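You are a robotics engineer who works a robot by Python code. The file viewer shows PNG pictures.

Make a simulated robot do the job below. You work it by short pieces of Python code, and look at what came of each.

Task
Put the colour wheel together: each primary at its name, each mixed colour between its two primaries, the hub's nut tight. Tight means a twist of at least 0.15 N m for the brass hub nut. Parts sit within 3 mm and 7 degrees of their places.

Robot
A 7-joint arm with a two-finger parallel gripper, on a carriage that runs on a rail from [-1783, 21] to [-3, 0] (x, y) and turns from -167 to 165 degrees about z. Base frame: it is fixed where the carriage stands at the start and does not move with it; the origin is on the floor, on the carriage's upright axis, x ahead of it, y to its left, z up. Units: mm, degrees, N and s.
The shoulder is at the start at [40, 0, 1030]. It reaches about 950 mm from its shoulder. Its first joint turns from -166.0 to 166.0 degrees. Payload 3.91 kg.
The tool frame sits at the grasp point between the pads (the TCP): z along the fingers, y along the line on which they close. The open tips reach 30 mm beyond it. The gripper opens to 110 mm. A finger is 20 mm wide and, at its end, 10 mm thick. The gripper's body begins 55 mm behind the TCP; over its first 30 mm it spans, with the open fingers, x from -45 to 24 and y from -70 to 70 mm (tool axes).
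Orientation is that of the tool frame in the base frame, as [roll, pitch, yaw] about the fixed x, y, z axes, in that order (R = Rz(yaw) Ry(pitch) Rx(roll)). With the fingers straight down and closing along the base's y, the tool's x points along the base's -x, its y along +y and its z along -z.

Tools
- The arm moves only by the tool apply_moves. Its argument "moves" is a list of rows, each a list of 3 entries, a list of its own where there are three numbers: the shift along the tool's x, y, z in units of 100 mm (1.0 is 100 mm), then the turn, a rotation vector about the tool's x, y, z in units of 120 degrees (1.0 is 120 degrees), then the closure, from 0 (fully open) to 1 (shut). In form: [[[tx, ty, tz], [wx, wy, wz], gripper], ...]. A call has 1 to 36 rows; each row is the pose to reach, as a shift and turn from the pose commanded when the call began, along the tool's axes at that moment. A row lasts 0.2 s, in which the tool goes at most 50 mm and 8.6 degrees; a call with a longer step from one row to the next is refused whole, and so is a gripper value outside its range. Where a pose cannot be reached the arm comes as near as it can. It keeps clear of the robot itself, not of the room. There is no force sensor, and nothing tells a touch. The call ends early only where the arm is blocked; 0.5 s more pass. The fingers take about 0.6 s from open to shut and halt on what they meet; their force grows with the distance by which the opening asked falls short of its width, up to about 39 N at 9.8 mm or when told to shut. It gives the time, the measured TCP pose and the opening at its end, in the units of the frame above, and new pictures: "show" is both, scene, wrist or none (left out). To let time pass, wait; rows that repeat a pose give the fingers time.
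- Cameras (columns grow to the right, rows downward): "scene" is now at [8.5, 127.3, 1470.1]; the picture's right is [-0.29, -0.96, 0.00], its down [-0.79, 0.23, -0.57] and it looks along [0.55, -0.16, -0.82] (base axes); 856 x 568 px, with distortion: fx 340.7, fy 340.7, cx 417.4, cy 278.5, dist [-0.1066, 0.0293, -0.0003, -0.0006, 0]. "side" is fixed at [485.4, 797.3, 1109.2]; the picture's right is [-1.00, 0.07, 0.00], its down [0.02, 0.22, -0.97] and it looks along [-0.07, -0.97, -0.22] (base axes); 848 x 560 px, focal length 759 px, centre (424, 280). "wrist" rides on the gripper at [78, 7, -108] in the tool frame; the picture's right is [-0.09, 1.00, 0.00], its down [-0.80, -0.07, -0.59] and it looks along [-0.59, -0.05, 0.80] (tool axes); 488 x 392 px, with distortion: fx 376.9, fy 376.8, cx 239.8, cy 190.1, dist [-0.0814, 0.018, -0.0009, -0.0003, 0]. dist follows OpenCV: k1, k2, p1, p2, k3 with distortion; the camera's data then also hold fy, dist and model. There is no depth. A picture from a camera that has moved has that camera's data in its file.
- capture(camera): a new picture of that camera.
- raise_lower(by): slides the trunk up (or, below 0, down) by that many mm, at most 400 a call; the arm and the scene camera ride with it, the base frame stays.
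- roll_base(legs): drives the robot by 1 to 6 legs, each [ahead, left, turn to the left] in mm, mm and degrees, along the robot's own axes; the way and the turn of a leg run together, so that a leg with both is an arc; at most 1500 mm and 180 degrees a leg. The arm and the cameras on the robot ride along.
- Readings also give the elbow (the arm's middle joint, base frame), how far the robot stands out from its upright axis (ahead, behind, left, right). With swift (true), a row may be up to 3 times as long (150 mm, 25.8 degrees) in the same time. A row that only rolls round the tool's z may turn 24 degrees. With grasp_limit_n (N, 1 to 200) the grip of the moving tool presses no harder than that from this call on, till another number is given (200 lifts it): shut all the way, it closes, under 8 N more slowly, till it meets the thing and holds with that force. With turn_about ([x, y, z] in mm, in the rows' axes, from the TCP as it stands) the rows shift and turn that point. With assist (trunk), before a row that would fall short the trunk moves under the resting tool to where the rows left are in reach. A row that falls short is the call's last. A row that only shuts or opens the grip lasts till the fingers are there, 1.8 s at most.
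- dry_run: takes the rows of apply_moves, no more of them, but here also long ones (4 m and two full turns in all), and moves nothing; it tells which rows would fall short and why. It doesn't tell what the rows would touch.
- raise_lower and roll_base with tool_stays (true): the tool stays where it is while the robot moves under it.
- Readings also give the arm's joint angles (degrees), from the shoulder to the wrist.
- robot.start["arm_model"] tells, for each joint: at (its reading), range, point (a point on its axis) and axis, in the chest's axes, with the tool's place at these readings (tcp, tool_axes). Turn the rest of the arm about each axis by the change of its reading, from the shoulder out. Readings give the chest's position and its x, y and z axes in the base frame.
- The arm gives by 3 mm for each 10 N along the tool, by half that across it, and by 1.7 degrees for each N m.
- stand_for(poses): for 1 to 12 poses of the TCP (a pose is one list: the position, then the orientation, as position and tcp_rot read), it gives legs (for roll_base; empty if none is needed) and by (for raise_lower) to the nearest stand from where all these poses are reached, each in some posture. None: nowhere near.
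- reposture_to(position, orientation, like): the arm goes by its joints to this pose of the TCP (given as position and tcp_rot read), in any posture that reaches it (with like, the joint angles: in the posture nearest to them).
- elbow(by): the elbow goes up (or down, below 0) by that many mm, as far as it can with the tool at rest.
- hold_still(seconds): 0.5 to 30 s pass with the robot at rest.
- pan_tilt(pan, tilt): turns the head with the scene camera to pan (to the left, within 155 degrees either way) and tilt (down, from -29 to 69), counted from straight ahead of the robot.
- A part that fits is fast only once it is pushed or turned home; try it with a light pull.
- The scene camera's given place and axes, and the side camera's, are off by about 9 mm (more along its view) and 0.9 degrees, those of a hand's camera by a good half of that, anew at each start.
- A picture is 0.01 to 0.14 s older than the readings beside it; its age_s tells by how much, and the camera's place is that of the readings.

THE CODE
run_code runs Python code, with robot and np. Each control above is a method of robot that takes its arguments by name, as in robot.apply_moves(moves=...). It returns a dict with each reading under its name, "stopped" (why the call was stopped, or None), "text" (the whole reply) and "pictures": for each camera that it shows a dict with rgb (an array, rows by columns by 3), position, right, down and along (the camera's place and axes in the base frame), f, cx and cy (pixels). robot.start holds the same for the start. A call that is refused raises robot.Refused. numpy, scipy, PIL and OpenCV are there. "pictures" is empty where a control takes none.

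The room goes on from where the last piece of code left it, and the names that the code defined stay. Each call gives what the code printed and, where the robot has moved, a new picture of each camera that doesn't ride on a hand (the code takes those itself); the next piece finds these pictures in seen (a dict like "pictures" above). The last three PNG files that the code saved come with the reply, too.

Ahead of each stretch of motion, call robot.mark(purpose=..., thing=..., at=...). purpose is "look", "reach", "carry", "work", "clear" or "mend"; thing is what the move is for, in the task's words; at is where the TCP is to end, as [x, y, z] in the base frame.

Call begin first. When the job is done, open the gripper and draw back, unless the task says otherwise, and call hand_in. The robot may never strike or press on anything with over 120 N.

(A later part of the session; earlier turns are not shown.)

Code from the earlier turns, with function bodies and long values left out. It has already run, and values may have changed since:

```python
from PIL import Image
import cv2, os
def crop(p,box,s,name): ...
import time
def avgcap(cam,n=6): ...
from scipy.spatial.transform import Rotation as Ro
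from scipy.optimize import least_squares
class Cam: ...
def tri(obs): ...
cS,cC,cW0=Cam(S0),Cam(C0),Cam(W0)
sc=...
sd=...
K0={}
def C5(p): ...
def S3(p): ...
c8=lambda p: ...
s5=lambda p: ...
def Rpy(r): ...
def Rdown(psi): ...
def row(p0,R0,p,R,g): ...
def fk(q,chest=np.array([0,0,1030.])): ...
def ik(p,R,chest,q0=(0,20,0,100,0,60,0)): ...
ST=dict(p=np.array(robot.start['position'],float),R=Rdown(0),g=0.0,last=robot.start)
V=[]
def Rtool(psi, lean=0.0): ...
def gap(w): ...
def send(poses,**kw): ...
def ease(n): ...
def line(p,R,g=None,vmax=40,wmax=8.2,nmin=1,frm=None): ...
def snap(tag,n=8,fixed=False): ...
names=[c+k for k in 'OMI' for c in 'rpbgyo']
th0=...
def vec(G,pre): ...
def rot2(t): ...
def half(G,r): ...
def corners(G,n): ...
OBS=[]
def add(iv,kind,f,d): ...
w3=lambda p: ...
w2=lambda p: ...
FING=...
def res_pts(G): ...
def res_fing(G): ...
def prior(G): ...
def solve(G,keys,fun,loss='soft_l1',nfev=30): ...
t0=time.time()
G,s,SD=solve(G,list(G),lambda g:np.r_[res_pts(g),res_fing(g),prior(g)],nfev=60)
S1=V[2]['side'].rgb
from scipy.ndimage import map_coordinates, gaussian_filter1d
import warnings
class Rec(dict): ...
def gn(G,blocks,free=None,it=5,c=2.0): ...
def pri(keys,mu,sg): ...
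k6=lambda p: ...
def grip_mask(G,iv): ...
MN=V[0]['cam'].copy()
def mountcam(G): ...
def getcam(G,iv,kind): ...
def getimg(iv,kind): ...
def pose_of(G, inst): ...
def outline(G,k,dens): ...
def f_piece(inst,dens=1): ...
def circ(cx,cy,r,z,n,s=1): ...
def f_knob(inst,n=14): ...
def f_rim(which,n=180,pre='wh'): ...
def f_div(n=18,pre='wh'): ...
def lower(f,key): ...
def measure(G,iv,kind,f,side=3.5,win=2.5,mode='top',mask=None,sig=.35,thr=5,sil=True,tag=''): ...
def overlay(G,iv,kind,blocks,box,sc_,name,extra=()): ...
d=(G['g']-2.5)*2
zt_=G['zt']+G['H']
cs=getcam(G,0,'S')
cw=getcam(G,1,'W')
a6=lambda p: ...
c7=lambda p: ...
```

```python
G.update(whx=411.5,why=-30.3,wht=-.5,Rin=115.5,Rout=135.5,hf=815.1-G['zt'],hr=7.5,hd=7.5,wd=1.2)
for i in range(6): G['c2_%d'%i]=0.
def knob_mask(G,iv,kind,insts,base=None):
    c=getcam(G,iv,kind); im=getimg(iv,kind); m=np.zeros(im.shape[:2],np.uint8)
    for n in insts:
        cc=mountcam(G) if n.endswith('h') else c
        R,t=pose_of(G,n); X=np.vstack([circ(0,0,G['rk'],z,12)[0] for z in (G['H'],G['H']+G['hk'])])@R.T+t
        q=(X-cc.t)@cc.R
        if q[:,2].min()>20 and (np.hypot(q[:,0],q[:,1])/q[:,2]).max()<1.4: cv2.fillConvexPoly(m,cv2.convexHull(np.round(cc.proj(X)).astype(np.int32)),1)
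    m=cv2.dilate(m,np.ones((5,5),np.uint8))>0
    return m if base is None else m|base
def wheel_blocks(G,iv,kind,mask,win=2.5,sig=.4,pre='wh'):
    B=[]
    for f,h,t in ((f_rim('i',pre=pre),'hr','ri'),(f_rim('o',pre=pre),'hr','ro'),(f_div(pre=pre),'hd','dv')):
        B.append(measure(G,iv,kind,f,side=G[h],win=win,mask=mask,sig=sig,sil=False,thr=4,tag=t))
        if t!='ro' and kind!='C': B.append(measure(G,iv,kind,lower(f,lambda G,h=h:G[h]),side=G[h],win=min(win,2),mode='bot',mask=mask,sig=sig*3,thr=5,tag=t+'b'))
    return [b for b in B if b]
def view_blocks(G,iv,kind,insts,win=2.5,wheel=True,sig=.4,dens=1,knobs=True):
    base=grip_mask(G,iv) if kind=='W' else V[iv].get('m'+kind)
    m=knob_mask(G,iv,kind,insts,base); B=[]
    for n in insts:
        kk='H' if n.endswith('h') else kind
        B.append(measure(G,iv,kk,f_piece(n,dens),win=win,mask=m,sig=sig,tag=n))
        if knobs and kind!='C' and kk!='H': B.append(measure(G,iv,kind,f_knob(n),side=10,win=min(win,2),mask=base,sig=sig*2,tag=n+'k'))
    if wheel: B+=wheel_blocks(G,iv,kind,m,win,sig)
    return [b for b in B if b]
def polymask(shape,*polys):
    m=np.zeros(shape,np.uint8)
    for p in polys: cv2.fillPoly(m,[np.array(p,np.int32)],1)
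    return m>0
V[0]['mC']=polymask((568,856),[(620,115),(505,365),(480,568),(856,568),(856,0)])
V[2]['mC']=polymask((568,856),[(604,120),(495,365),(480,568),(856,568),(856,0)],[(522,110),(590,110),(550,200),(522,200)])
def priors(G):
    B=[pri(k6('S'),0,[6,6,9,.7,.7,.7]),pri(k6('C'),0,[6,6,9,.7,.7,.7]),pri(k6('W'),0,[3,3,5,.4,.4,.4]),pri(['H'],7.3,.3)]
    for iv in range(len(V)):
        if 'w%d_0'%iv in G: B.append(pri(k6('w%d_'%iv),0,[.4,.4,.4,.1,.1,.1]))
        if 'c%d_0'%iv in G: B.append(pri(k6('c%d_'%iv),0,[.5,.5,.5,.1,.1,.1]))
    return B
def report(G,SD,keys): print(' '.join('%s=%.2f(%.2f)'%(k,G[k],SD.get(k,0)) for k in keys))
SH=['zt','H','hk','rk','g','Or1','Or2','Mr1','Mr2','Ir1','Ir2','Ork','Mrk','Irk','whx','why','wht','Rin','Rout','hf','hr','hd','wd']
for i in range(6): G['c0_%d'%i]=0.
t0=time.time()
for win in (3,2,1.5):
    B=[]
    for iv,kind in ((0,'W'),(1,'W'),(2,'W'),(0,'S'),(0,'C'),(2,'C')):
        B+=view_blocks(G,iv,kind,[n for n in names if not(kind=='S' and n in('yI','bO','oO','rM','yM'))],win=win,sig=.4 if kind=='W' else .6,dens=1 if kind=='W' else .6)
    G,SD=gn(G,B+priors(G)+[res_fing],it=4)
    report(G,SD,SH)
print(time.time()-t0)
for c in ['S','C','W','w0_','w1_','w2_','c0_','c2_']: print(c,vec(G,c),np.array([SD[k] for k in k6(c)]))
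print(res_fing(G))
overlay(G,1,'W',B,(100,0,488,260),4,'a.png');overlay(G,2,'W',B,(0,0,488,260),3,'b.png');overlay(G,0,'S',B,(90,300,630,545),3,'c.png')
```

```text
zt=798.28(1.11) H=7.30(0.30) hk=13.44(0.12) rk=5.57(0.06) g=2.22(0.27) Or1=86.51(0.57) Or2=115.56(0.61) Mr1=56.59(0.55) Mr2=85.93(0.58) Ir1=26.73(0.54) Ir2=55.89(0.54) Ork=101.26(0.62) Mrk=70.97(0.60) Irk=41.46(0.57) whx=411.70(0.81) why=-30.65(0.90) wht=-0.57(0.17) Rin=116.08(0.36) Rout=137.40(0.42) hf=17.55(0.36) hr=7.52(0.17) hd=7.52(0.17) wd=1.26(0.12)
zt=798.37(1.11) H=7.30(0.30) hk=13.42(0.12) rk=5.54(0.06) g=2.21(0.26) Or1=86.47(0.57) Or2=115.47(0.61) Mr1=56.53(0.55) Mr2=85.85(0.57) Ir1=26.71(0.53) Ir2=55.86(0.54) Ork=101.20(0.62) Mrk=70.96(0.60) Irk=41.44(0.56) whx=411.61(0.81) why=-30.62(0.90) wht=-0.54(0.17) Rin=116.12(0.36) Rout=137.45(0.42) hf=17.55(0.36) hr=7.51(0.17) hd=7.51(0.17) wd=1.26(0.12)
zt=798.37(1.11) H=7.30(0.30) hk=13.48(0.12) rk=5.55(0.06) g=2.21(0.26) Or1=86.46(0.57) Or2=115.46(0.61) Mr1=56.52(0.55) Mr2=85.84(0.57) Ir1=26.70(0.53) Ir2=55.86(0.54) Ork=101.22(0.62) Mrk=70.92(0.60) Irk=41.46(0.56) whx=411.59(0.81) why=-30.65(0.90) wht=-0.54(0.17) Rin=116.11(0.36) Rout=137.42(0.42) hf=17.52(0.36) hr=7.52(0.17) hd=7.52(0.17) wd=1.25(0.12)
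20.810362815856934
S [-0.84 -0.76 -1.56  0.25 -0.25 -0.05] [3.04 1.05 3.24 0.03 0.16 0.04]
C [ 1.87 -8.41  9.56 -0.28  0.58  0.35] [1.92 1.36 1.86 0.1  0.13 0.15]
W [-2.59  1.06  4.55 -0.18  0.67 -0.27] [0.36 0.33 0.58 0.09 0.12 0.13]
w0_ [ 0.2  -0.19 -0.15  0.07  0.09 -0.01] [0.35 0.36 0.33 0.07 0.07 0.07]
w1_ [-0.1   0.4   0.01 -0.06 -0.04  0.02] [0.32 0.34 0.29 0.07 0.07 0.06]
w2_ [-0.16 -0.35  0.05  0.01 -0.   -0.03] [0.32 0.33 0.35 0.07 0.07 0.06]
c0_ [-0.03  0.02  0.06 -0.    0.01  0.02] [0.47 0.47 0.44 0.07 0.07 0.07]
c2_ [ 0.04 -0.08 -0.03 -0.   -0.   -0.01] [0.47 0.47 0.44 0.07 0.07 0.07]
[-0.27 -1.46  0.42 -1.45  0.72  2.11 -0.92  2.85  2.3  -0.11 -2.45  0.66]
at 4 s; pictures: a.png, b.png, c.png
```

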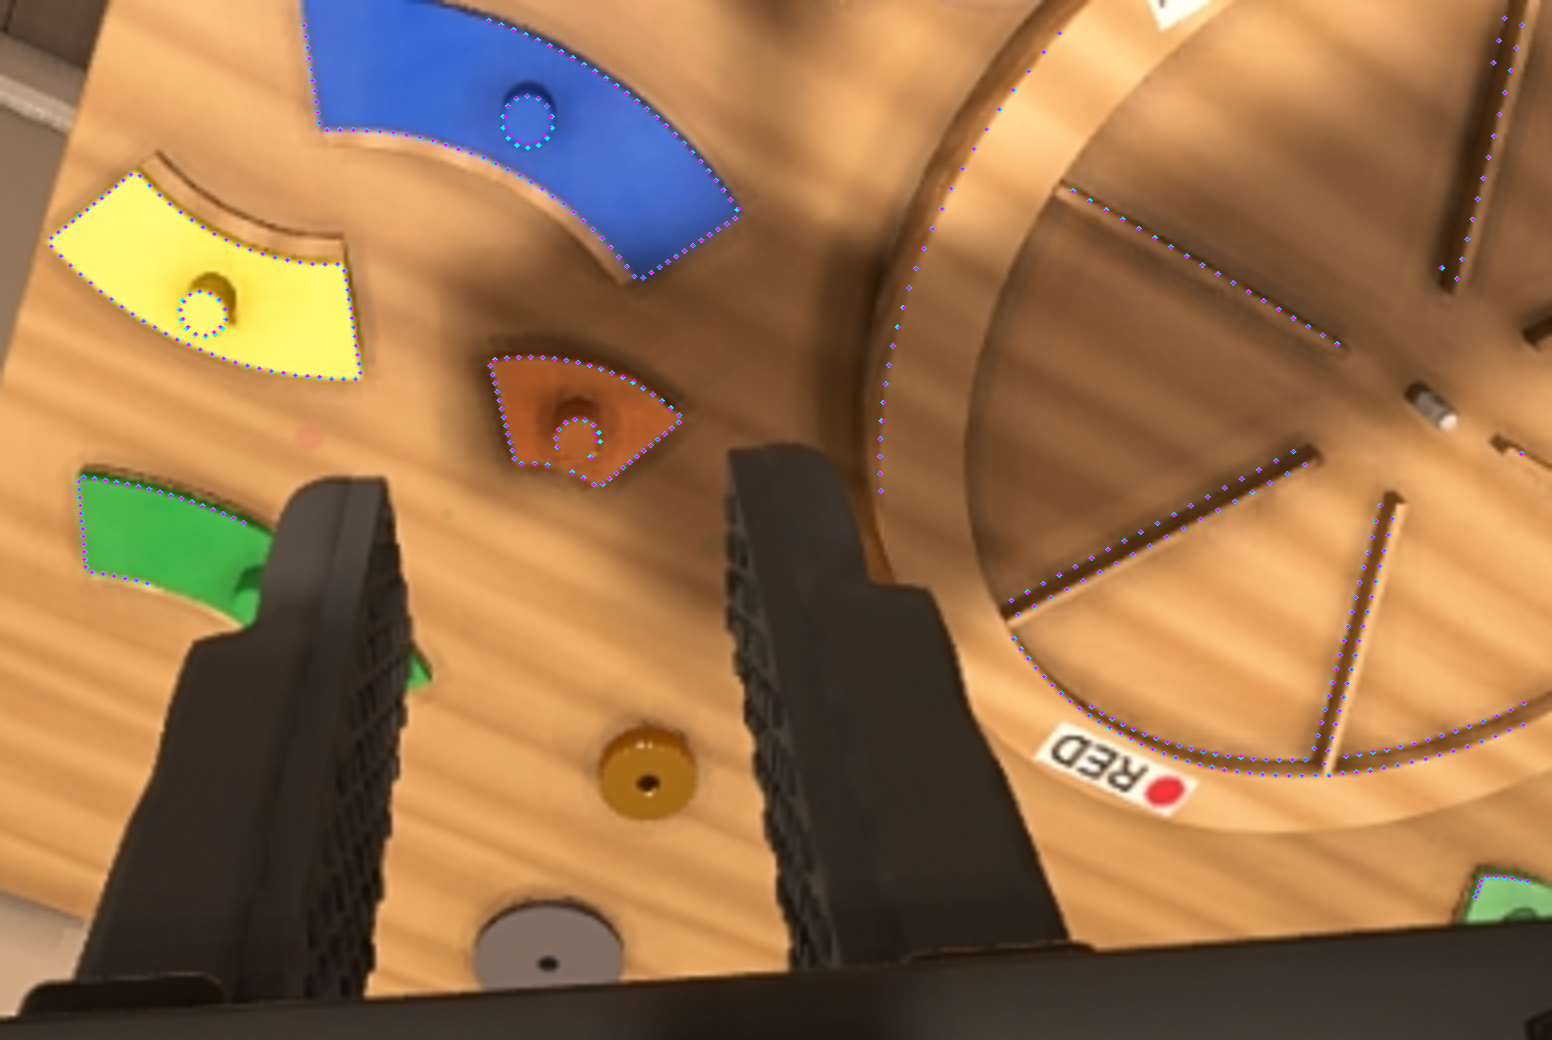

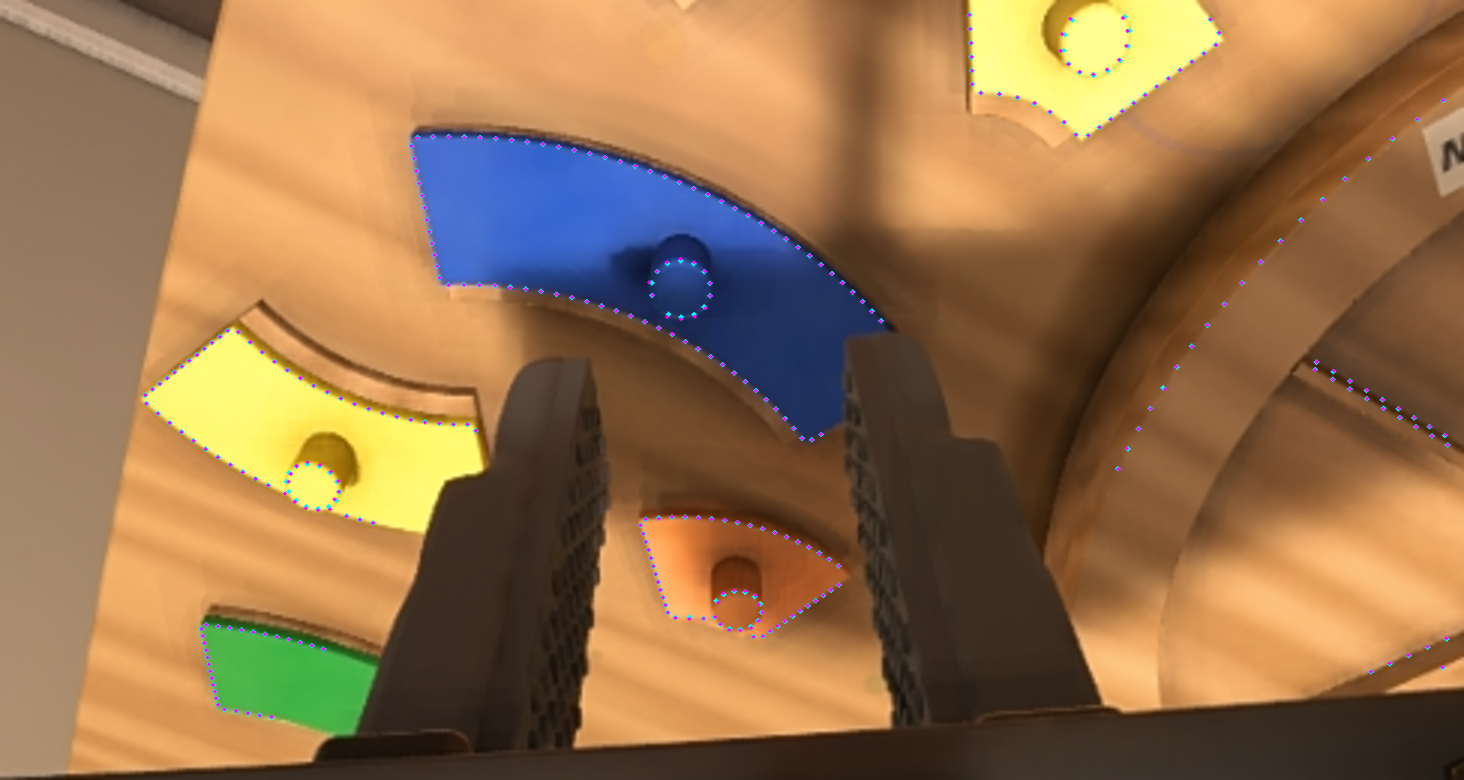

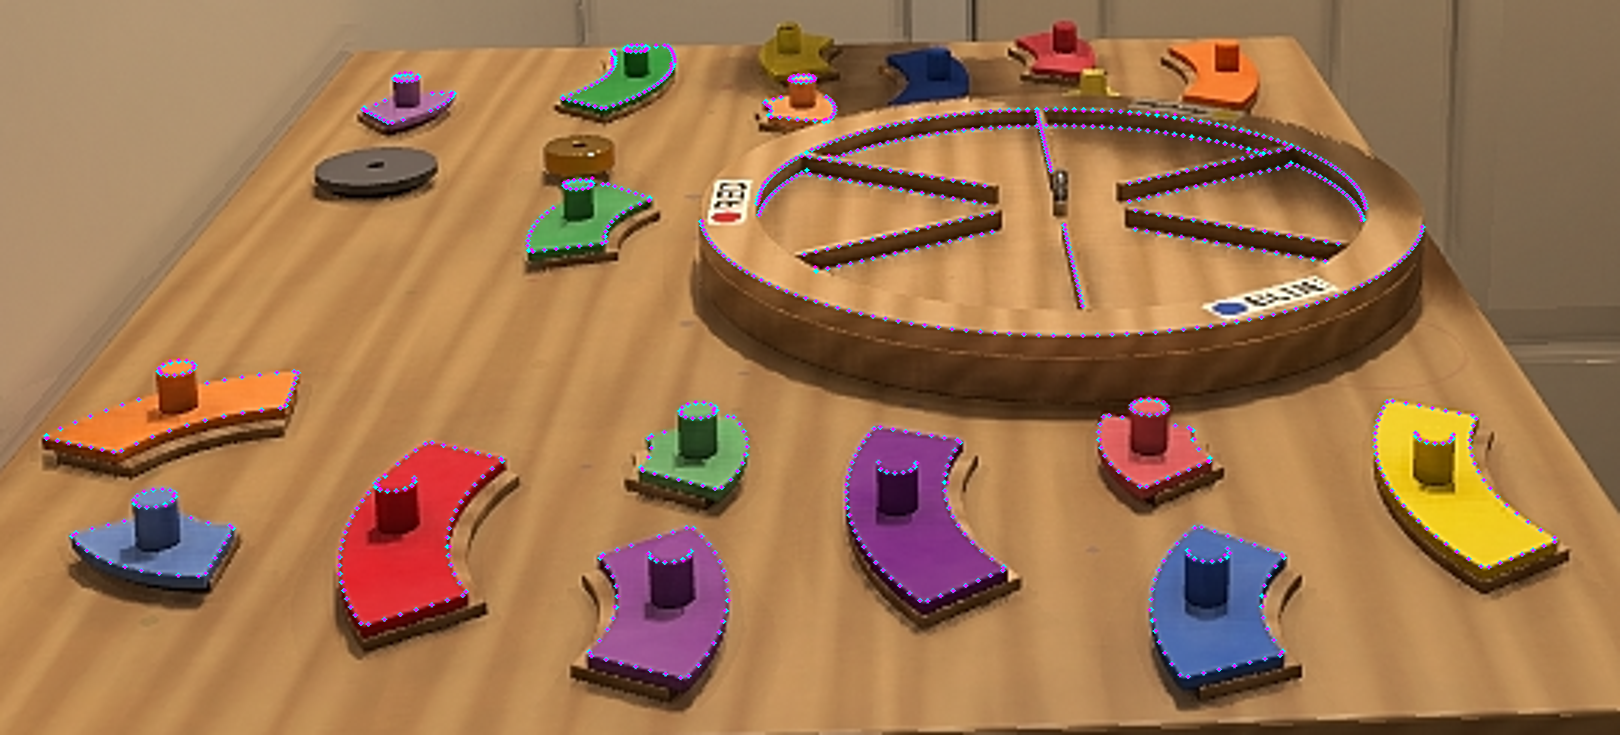

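```python
def multi(ims,name):
    W=sum(i.width for i in ims);H=max(i.height for i in ims);o=Image.new('RGB',(W,H));x=0
    for i in ims: o.paste(i,(x,0));x+=i.width
    o.save(name)
def cr(rgb,box,s,gam=1):
    im=Image.fromarray((255*(rgb/255.)**gam).astype(np.uint8)).crop(box); return im.resize((im.width*s,im.height*s),Image.BICUBIC)
multi([cr(V[1]['cam'].rgb,(145,105,215,195),11,.6),cr(V[1]['cam'].rgb,(270,105,340,195),11,.6)],'a.png')
multi([cr(V[0]['cam'].rgb,(55,95,125,185),11,.6),cr(V[0]['cam'].rgb,(360,95,430,185),11,.6)],'b.png')
multi([cr(V[2]['side'].rgb,(385,230,435,290),14,.7),cr(V[0]['side'].rgb,(385,115,435,175),14,.7)],'c.png')
```

```text
at 4 s; pictures: a.png, b.png, c.png
```

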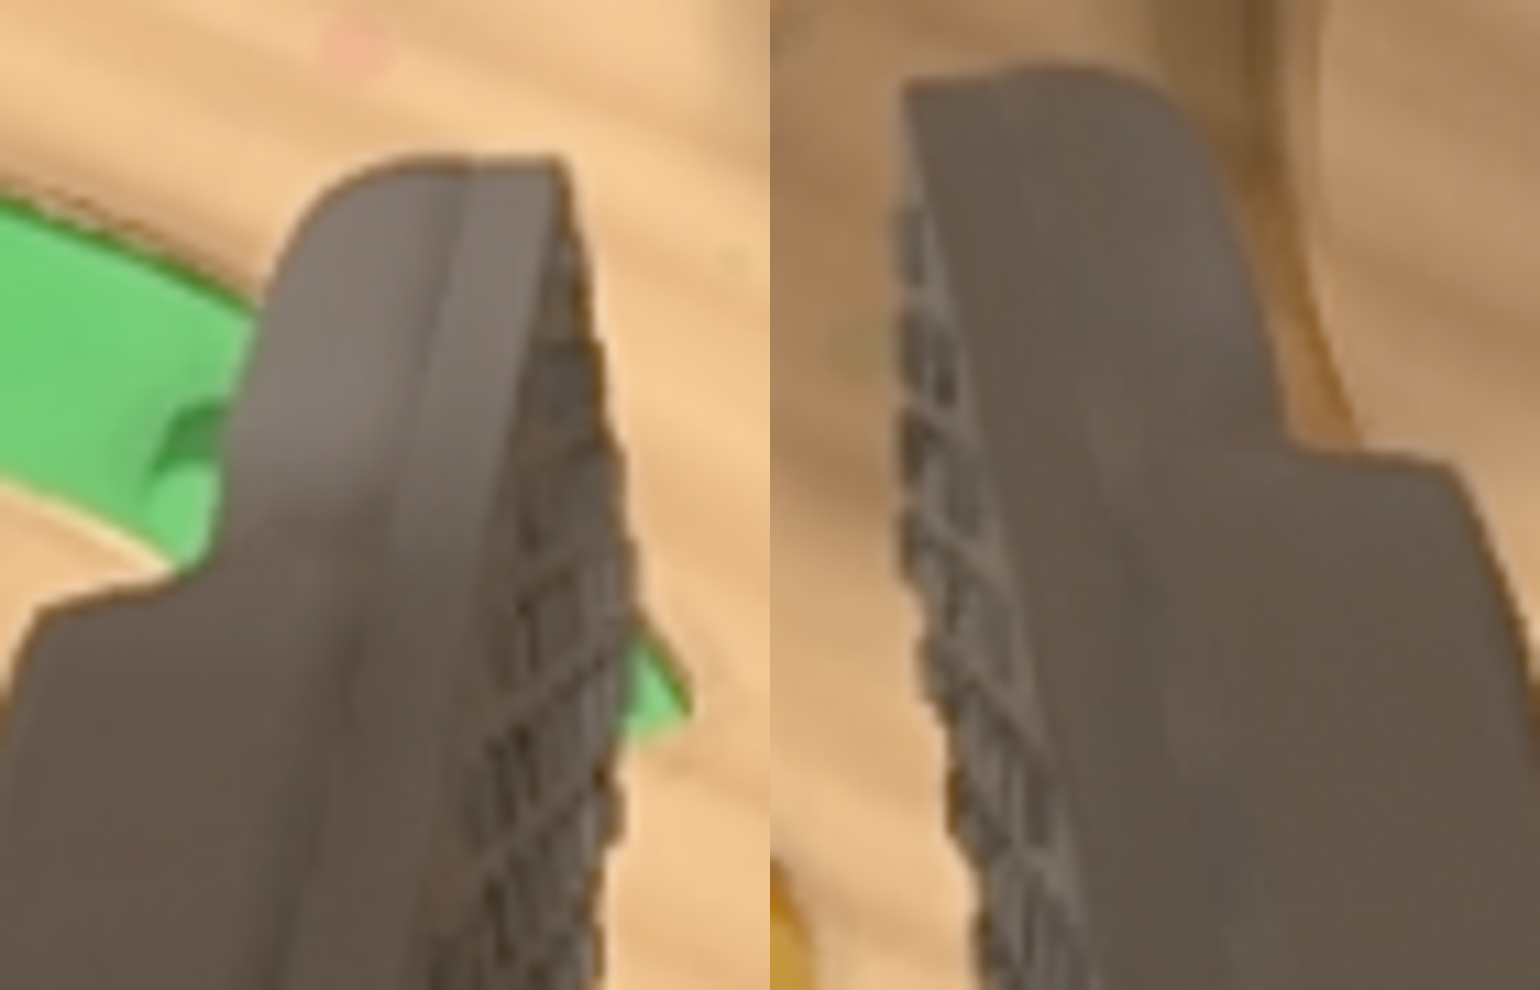

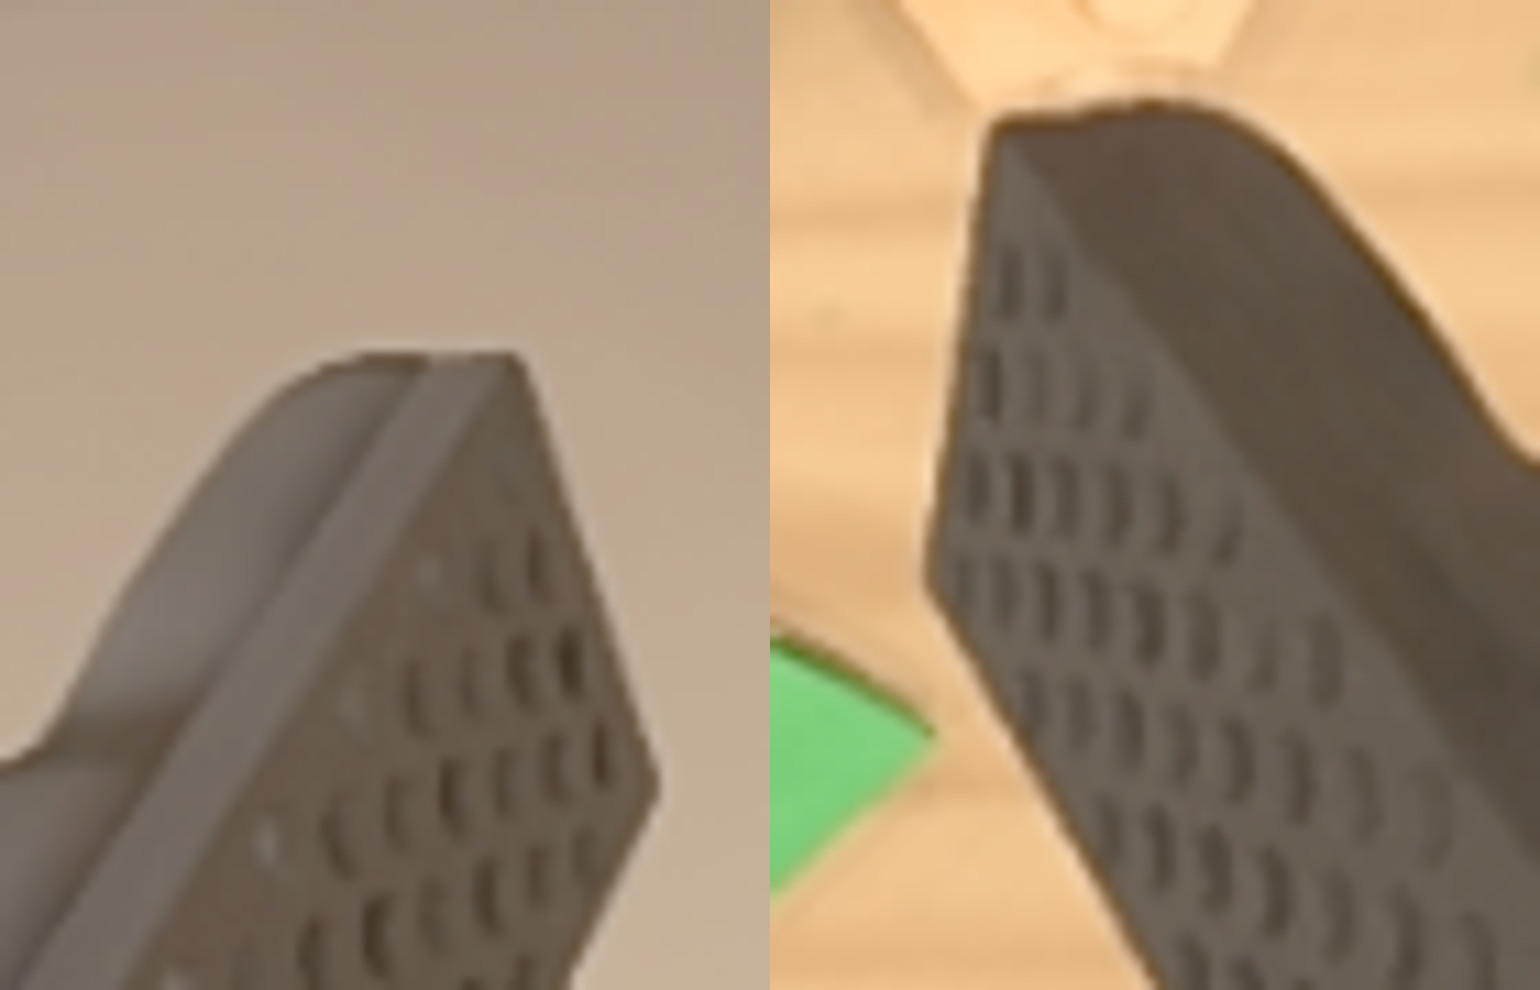

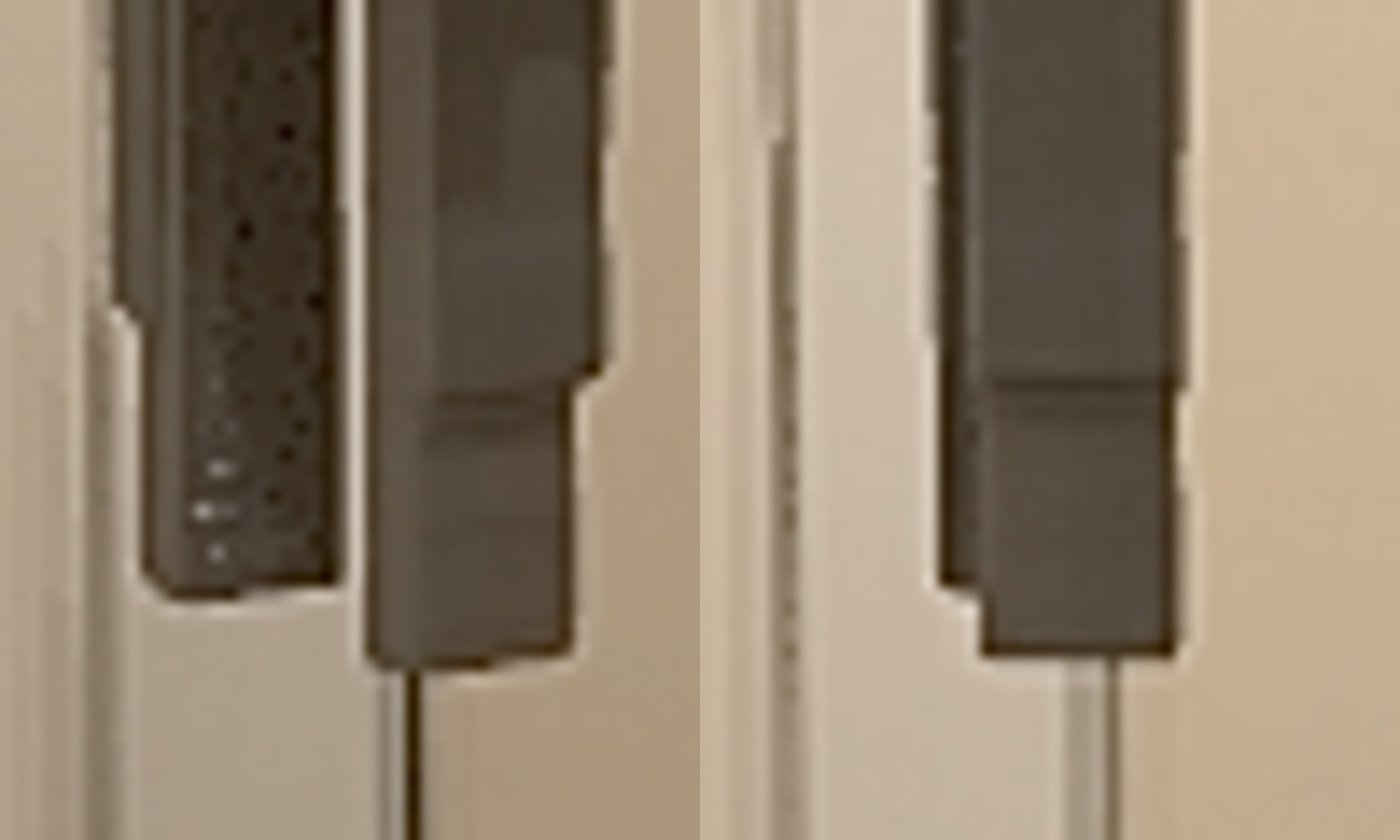

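```python
p11=lambda p,o:np.array(p)/11+np.array(o)-.5
FING=[(0,(1,-1),p11((521,351),(55,95))),(0,(1,1),p11((990-770,118),(360,95))),(0,(-1,-1),p11((662,790),(55,95))),(0,(-1,1),p11((922-770,585),(360,95))),(1,(1,-1),p11((568,155),(145,105))),(1,(1,1),p11((900-770,78),(270,105)))]
p14=lambda p,o:np.array(p)/14+np.array(o)-.5
FS=[(2,(-1,-1),p14((178,603),(385,230))),(2,(1,-1),p14((343,588),(385,230))),(2,(-1,1),p14((366,666),(385,230))),(0,(-1,1),p14((980-700,659),(385,115))),(0,(1,1),p14((1180-700,659),(385,115)))]
G.update(fy=1.,fx=10.,fz=30.)
def toolpose(G,iv):
    c=getcam(G,iv,'W'); m=mountcam(G); R=c.R@m.R.T; return R,c.t-R@m.t
def ftip(G,iv,a,b): return np.array([a*G['fx'],b*(V[iv]['o']/2+G['fy']),G['fz']])
def res_fing(G):
    c=mountcam(G); return np.concatenate([(c.proj(ftip(G,iv,*ab))-uv)/.5 for iv,ab,uv in FING])
def res_fs(G):
    out=[];c=getcam(G,0,'S')
    for iv,ab,uv in FS:
        R,t=toolpose(G,iv); out.append((c.proj(R@ftip(G,iv,*ab)+t)-uv)/.6)
    return np.concatenate(out)
EXTRA=[res_fing,res_fs,pri(['fy','fx','fz'],[.7,10,30],[.7,.4,.3])]
G,SD=gn(G,B+priors(G)+EXTRA,it=5)
report(G,SD,SH+['fx','fy','fz'])
for c in ['S','C','W','w0_','w1_','w2_']: print(c,vec(G,c),np.array([SD[k] for k in k6(c)]))
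print(res_fing(G)*.5,res_fs(G)*.6)
for iv in range(3):
    R,t=toolpose(G,iv); print(t-V[iv]['pm'],Ro.from_matrix(R@V[iv]['Rm'].T).as_rotvec(degrees=True),'| cmd',t-V[iv]['pc'],Ro.from_matrix(R@V[iv]['Rc'].T).as_rotvec(degrees=True))
for n in names: print(n,np.array([G[n+a] for a in 'xyt']),np.array([SD[n+a] for a in 'xyt']))
```

```text
zt=799.44(0.79) H=7.30(0.30) hk=13.51(0.12) rk=5.56(0.06) g=2.21(0.26) Or1=86.67(0.55) Or2=115.74(0.59) Mr1=56.66(0.54) Mr2=86.04(0.56) Ir1=26.77(0.53) Ir2=55.99(0.53) Ork=101.46(0.60) Mrk=71.09(0.59) Irk=41.56(0.56) whx=411.94(0.59) why=-30.07(0.77) wht=-0.58(0.12) Rin=116.36(0.33) Rout=137.74(0.38) hf=17.56(0.36) hr=7.54(0.17) hd=7.54(0.17) wd=1.27(0.12) fx=9.76(0.10) fy=0.71(0.14) fz=30.02(0.30)
S [-1.64 -1.93 -4.27  0.25 -0.22 -0.04] [2.16 0.78 2.89 0.03 0.11 0.03]
C [ 0.84 -9.04  7.25 -0.27  0.6   0.38] [1.57 1.18 1.8  0.1  0.11 0.12]
W [-2.63  2.16  3.11 -0.18  0.65 -0.24] [0.28 0.31 0.5  0.08 0.09 0.08]
w0_ [ 0.14 -0.21 -0.26  0.06  0.08 -0.01] [0.35 0.34 0.31 0.07 0.07 0.06]
w1_ [-0.07  0.46 -0.04 -0.06 -0.05  0.01] [0.32 0.34 0.28 0.07 0.06 0.06]
w2_ [-0.19 -0.39  0.23  0.02  0.   -0.04] [0.31 0.32 0.33 0.07 0.07 0.06]
[-0.23 -0.08  0.09 -0.11 -0.04  0.1   0.16  0.15  0.19 -0.18 -0.19  0.33] [ 0.42  0.62  0.05  0.1  -0.23  0.4   0.09  0.02 -0.76 -0.05]
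[0.49 0.38 0.13] [-0.02  0.05  0.04] | cmd [0.49 0.38 0.13] [0.08 0.05 0.14]
[-0.36 -0.48 -0.22] [ 0.1  -0.06  0.01] | cmd [-0.66  1.92  0.98] [-0.3  -0.17 -0.09]
[-0.04 -0.2   0.04] [-0.06  0.05  0.  ] | cmd [-0.24  1.9   1.24] [-0.23 -0.05  0.3 ]
rO [621.71 192.27   1.61] [1.12 1.43 0.25]
pO [479.03 189.93   5.94] [0.99 1.37 0.24]
bO [ 450.72 -259.4   179.46] [0.4  0.37 0.12]
gO [ 596.53 -274.14  169.38] [0.62 0.5  0.17]
yO [318.93 180.77   0.54] [1.   1.35 0.24]
oO [ 312.54 -266.04  181.08] [1.43 1.06 2.25]
rM [ 385.73 -304.74  184.08] [0.68 0.84 1.3 ]
pM [540.38 239.04 183.  ] [1.12 1.5  0.32]
bM [396.98 247.85 -10.93] [1.09 1.49 0.32]
gM [600.55 -69.67 -14.48] [0.75 0.84 0.55]
yM [ 523.82 -311.42   -0.56] [0.49 0.41 0.17]
oM [707.14 105.68 -55.  ] [1.15 1.3  0.54]
rI [401.1  155.21   6.39] [0.93 1.28 0.76]
pI [ 698.16 -229.7   156.04] [0.86 0.7  0.86]
bI [687.05 197.91  58.66] [1.22 1.49 0.72]
gI [538.83 148.83 178.85] [0.96 1.28 0.69]
yI [ 380.2  -215.52  184.65] [0.42 0.41 0.31]
oI [ 515.09 -216.03  187.65] [0.48 0.44 0.24]
at 4 s; pictures: none, as the robot has not moved
```

```python
OFF=dict(p=np.array([-.3,1.9,1.1]),r=np.array([-.25,-.08,.1]))   # true minus commanded
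def cmd(p,R): return np.array(p,float)-OFF['p'],Ro.from_rotvec(-OFF['r'],degrees=True).as_matrix()@R
def newview(tag,fixed=False,n=8):
    v=snap(tag,n,fixed); iv=len(V)-1
    for i in range(6): G['w%d_%d'%(iv,i)]=0.
    return iv
def show_off(G,iv):
    R,t=toolpose(G,iv); v=V[iv]
    print('view',iv,'tool',t,'| vs reading',t-v['pm'],Ro.from_matrix(R@v['Rm'].T).as_rotvec(degrees=True),'| vs cmd',t-v['pc'],Ro.from_matrix(R@v['Rc'].T).as_rotvec(degrees=True))
robot.mark(purpose='reach',thing='large blue piece',at=[450.7,-259.4,839.5])
p,R=cmd((G['bOx'],G['bOy'],839.8),Rtool(30))
send(line(p,R,gap(26),vmax=22))
iv=newview('bO pre',True)
ONT=list(names)
def fit_view(iv,insts,wheel=True,free=lambda k:False,wins=(5,3,1.5),extra=[],sig=.4):
    global G
    for win in wins:
        b=view_blocks(G,iv,'W',insts,win=win,wheel=wheel,sig=sig)
        G,sd_=gn(G,b+[pri(k6('w%d_'%iv),0,[.5,.5,.5,.12,.12,.12])]+extra,free=lambda k:k.startswith('w%d_'%iv) or free(k),it=4)
    return b,sd_
b,_=fit_view(iv,ONT); print(vec(G,'w%d_'%iv)); show_off(G,iv)
BL={'base':B,iv:b}
overlay(G,iv,'W',b,(0,0,488,260),3,'a.png')
crop(V[iv]['side'].rgb,(360,280,450,345),12,'b.png')
```

```text
t 5.4 at [ 449.1 -259.6  843.1] err [-1.92  1.7   4.4 ] [-0.16 -0.03 -0.1 ] open 25.5 q [39.8, 20.7, 9.0, 104.5, -3.6, 55.2, -59.1] chest [0.3, -1.0, 880.4] 
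[ 1.62 -0.43  0.26  0.07  0.06 -0.11]
view 3 tool [ 450.36 -259.71  841.52] | vs reading [ 1.26 -0.11 -1.58] [0.02 0.11 0.2 ] | vs cmd [-0.66  1.58  2.82] [-0.15  0.08  0.1 ]
at 5 s; pictures: scene, side, a.png, b.png
```

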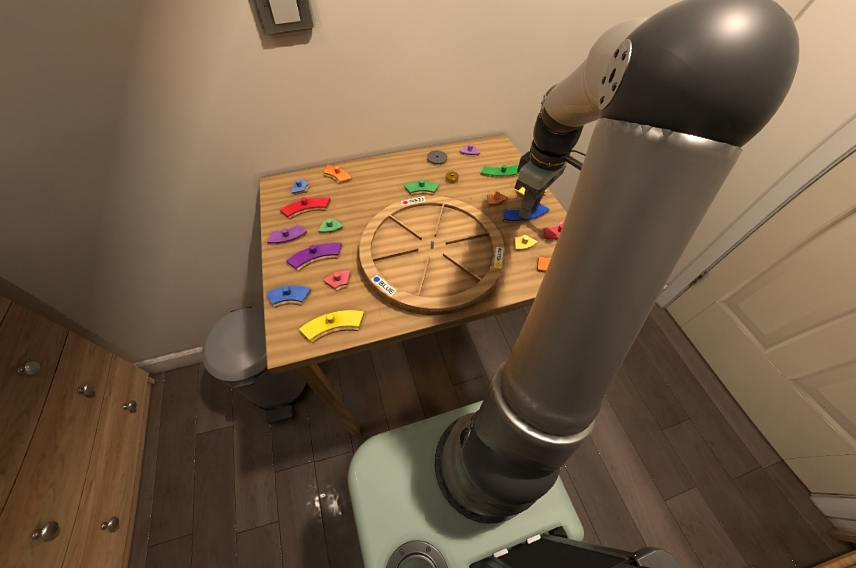

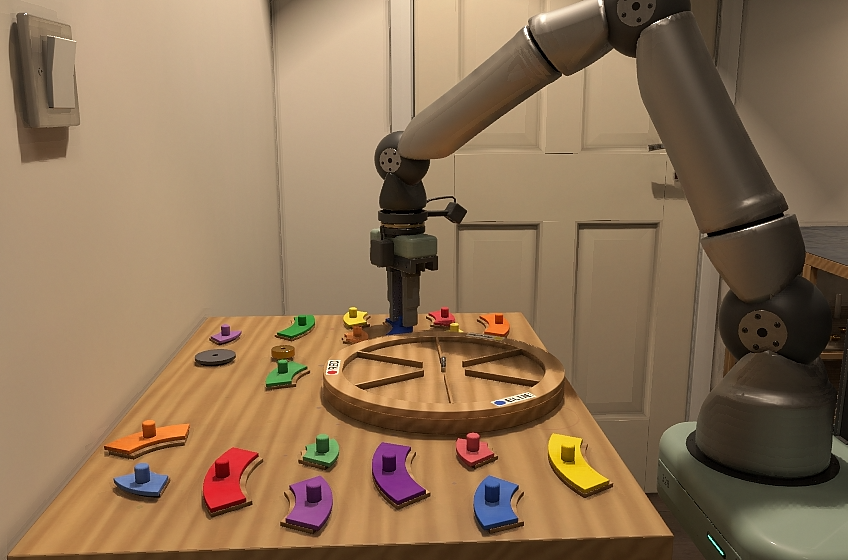

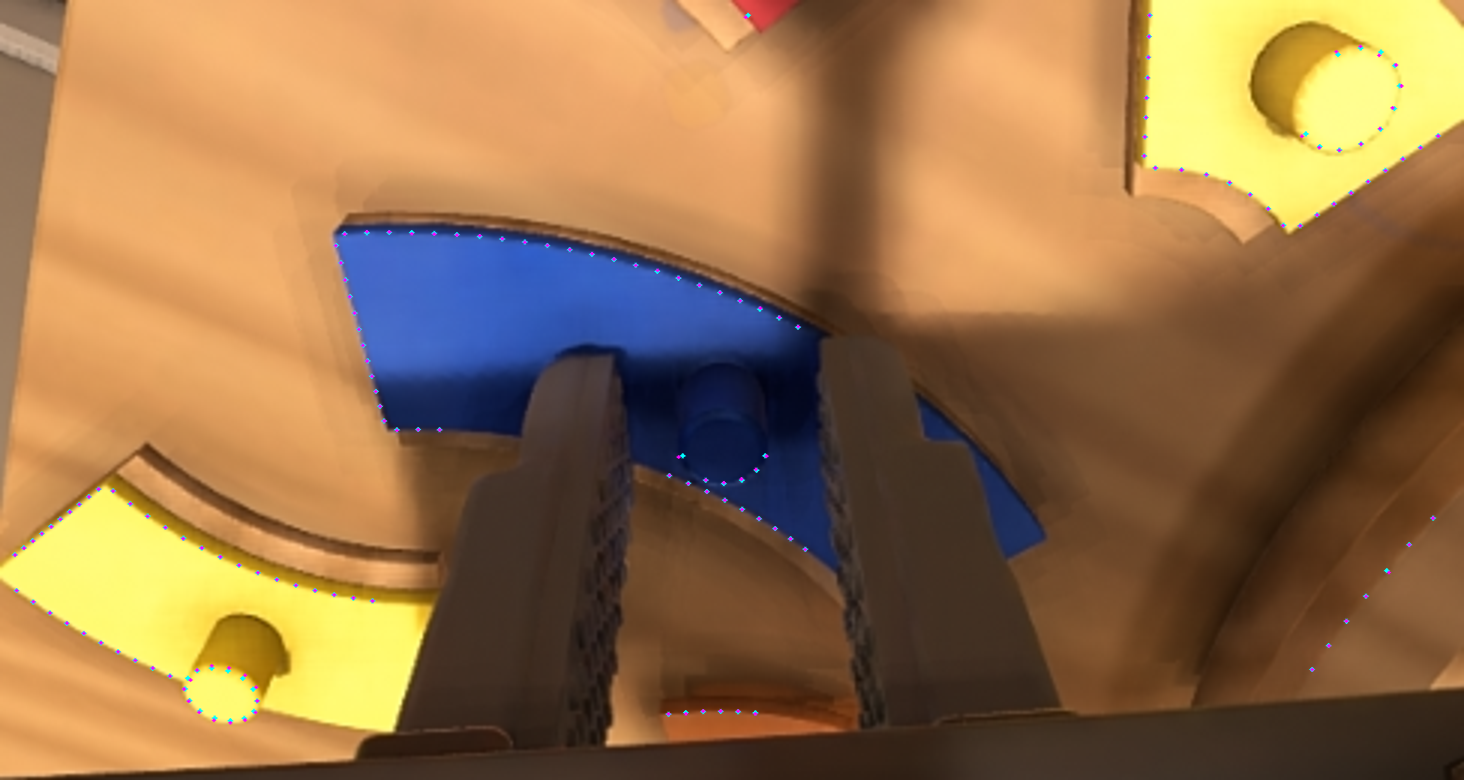

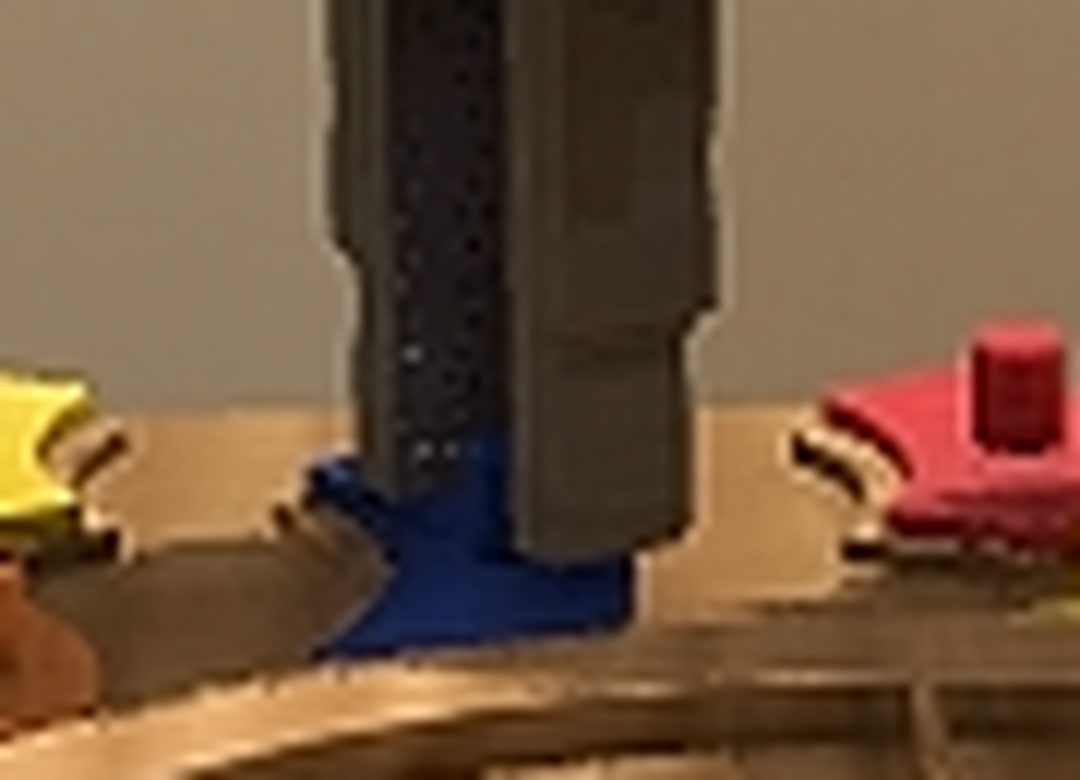

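```python
r=robot.capture(camera='wrist'); print(r['text']); print(r.keys()); print(r['pictures']['wrist']['position'],V[3]['cam'].t)
for v in V:
    print(v['tag'],v['Rm'].T@(v['cam'].t-v['pm']),Ro.from_matrix(v['Rm'].T@v['cam'].R).as_rotvec(degrees=True))
    p,R,_=fk(v['q'],np.array([0,0,1030. if v['tag'] in('start','high') else 880])); print('   fk-reading',p-v['pm'])
```

```text
taken
dict_keys(['stopped', 'text', 'taken', 'pictures'])
[ 379.9 -293.6  950.3] [ 379.9 -293.6  950.3]
start [  77.29    8.02 -108.29] [-27.57 -30.36  91.59]
   fk-reading [-0.66  0.11  0.44]
high [  79.26    7.58 -107.52] [-27.75 -30.24  91.58]
   fk-reading [-0.94 -0.31 -0.21]
low [  77.98    7.89 -108.73] [-27.59 -30.27  91.63]
   fk-reading [-0.84  0.07  0.34]
bO pre [  76.95    5.07 -107.19] [-27.7  -30.19  91.55]
   fk-reading [ 0.23  0.12 -0.89]
at 5 s; pictures: none, as the robot has not moved
```

```python
MN.t=np.array([77.9,7.2,-107.9]); MN.R=Ro.from_matrix([v['Rm'].T@v['cam0'].R if 'cam0' in v else v['Rm'].T@v['cam'].R for v in V]).mean().as_matrix()
def fuse(v):
    if 'cam0' not in v: v['cam0']=v['cam']
    c=v['cam0'].copy(); c.t=.4*v['cam0'].t+.6*(v['pm']+v['Rm']@MN.t); c.R=Ro.from_matrix([v['cam0'].R,v['Rm']@MN.R]).mean().as_matrix(); v['cam']=c
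for v in V: fuse(v)
def newview(tag,fixed=False,n=8):
    v=snap(tag,n,fixed); fuse(v); iv=len(V)-1
    for i in range(6): G['w%d_%d'%(iv,i)]=0.
    return iv
WS=[.5,.5,.5,.09,.09,.09]
def priors(G):
    B=[pri(k6('S'),0,[6,6,9,.7,.7,.7]),pri(k6('C'),0,[6,6,9,.7,.7,.7]),pri(k6('W'),0,[3,3,5,.4,.4,.4]),pri(['H'],7.3,.3)]
    for iv in range(len(V)):
        if 'w%d_0'%iv in G: B.append(pri(k6('w%d_'%iv),0,WS))
        if 'c%d_0'%iv in G: B.append(pri(k6('c%d_'%iv),0,[.8,.8,.8,.1,.1,.1]))
    return B
def allfit(it=3,show=True):
    global G,SD
    G,SD=gn(G,[x for b in BL.values() for x in b]+priors(G)+EXTRA,it=it)
    if show:
        report(G,SD,SH); print('W',vec(G,'W'))
allfit(5)
for iv in range(4): show_off(G,iv)
robot.mark(purpose='reach',thing='large blue piece',at=[450.7,-259.4,839.5])
p=ST['p']+(0.2,0.2,-2.0)
send([(p,ST['R'],gap(20)),(p,ST['R'],1.0)],grasp_limit_n=25)
iv=newview('bO grip')
crop(V[iv]['cam'].rgb,(0,0,488,260),3,'a.png')
```

```text
zt=800.13(0.70) H=7.30(0.30) hk=13.42(0.10) rk=5.62(0.04) g=2.16(0.22) Or1=86.41(0.47) Or2=115.46(0.50) Mr1=56.46(0.46) Mr2=85.80(0.48) Ir1=26.64(0.45) Ir2=55.81(0.45) Ork=101.17(0.51) Mrk=70.91(0.51) Irk=41.36(0.47) whx=411.86(0.56) why=-30.45(0.68) wht=-0.67(0.12) Rin=116.10(0.30) Rout=137.45(0.34) hf=17.52(0.36) hr=7.54(0.17) hd=7.52(0.17) wd=1.20(0.12)
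W [-2.03  2.13  2.89 -0.15  0.62 -0.22]
view 0 tool [ 434.01 -366.2  1069.21] | vs reading [0.01 0.5  0.31] [-0.02  0.01 -0.  ] | vs cmd [0.01 0.5  0.31] [0.08 0.01 0.1 ]
view 1 tool [ 439.33 -255.89 1063.38] | vs reading [-0.37 -0.29  0.18] [ 0.06 -0.02 -0.03] | vs cmd [-0.67  2.11  1.38] [-0.33 -0.13 -0.13]
view 2 tool [ 439.42 -256.09  913.69] | vs reading [-0.38 -0.19  0.49] [-0.03 -0.   -0.05] | vs cmd [-0.58  1.91  1.69] [-0.21 -0.1   0.25]
view 3 tool [ 449.97 -259.67  842.1 ] | vs reading [ 0.87 -0.07 -1.  ] [0.   0.04 0.12] | vs cmd [-1.05  1.63  3.4 ] [-0.16  0.01  0.02]
t 7.0 at [ 448.9 -259.2  839. ] err [-2.32  1.9   2.3 ] [-0.16 -0.03 -0.1 ] open 10.8 q [39.8, 20.8, 9.0, 104.7, -3.7, 54.8, -59.1] chest [0.3, -1.0, 880.4]
at 7 s; pictures: scene, side, a.png
```

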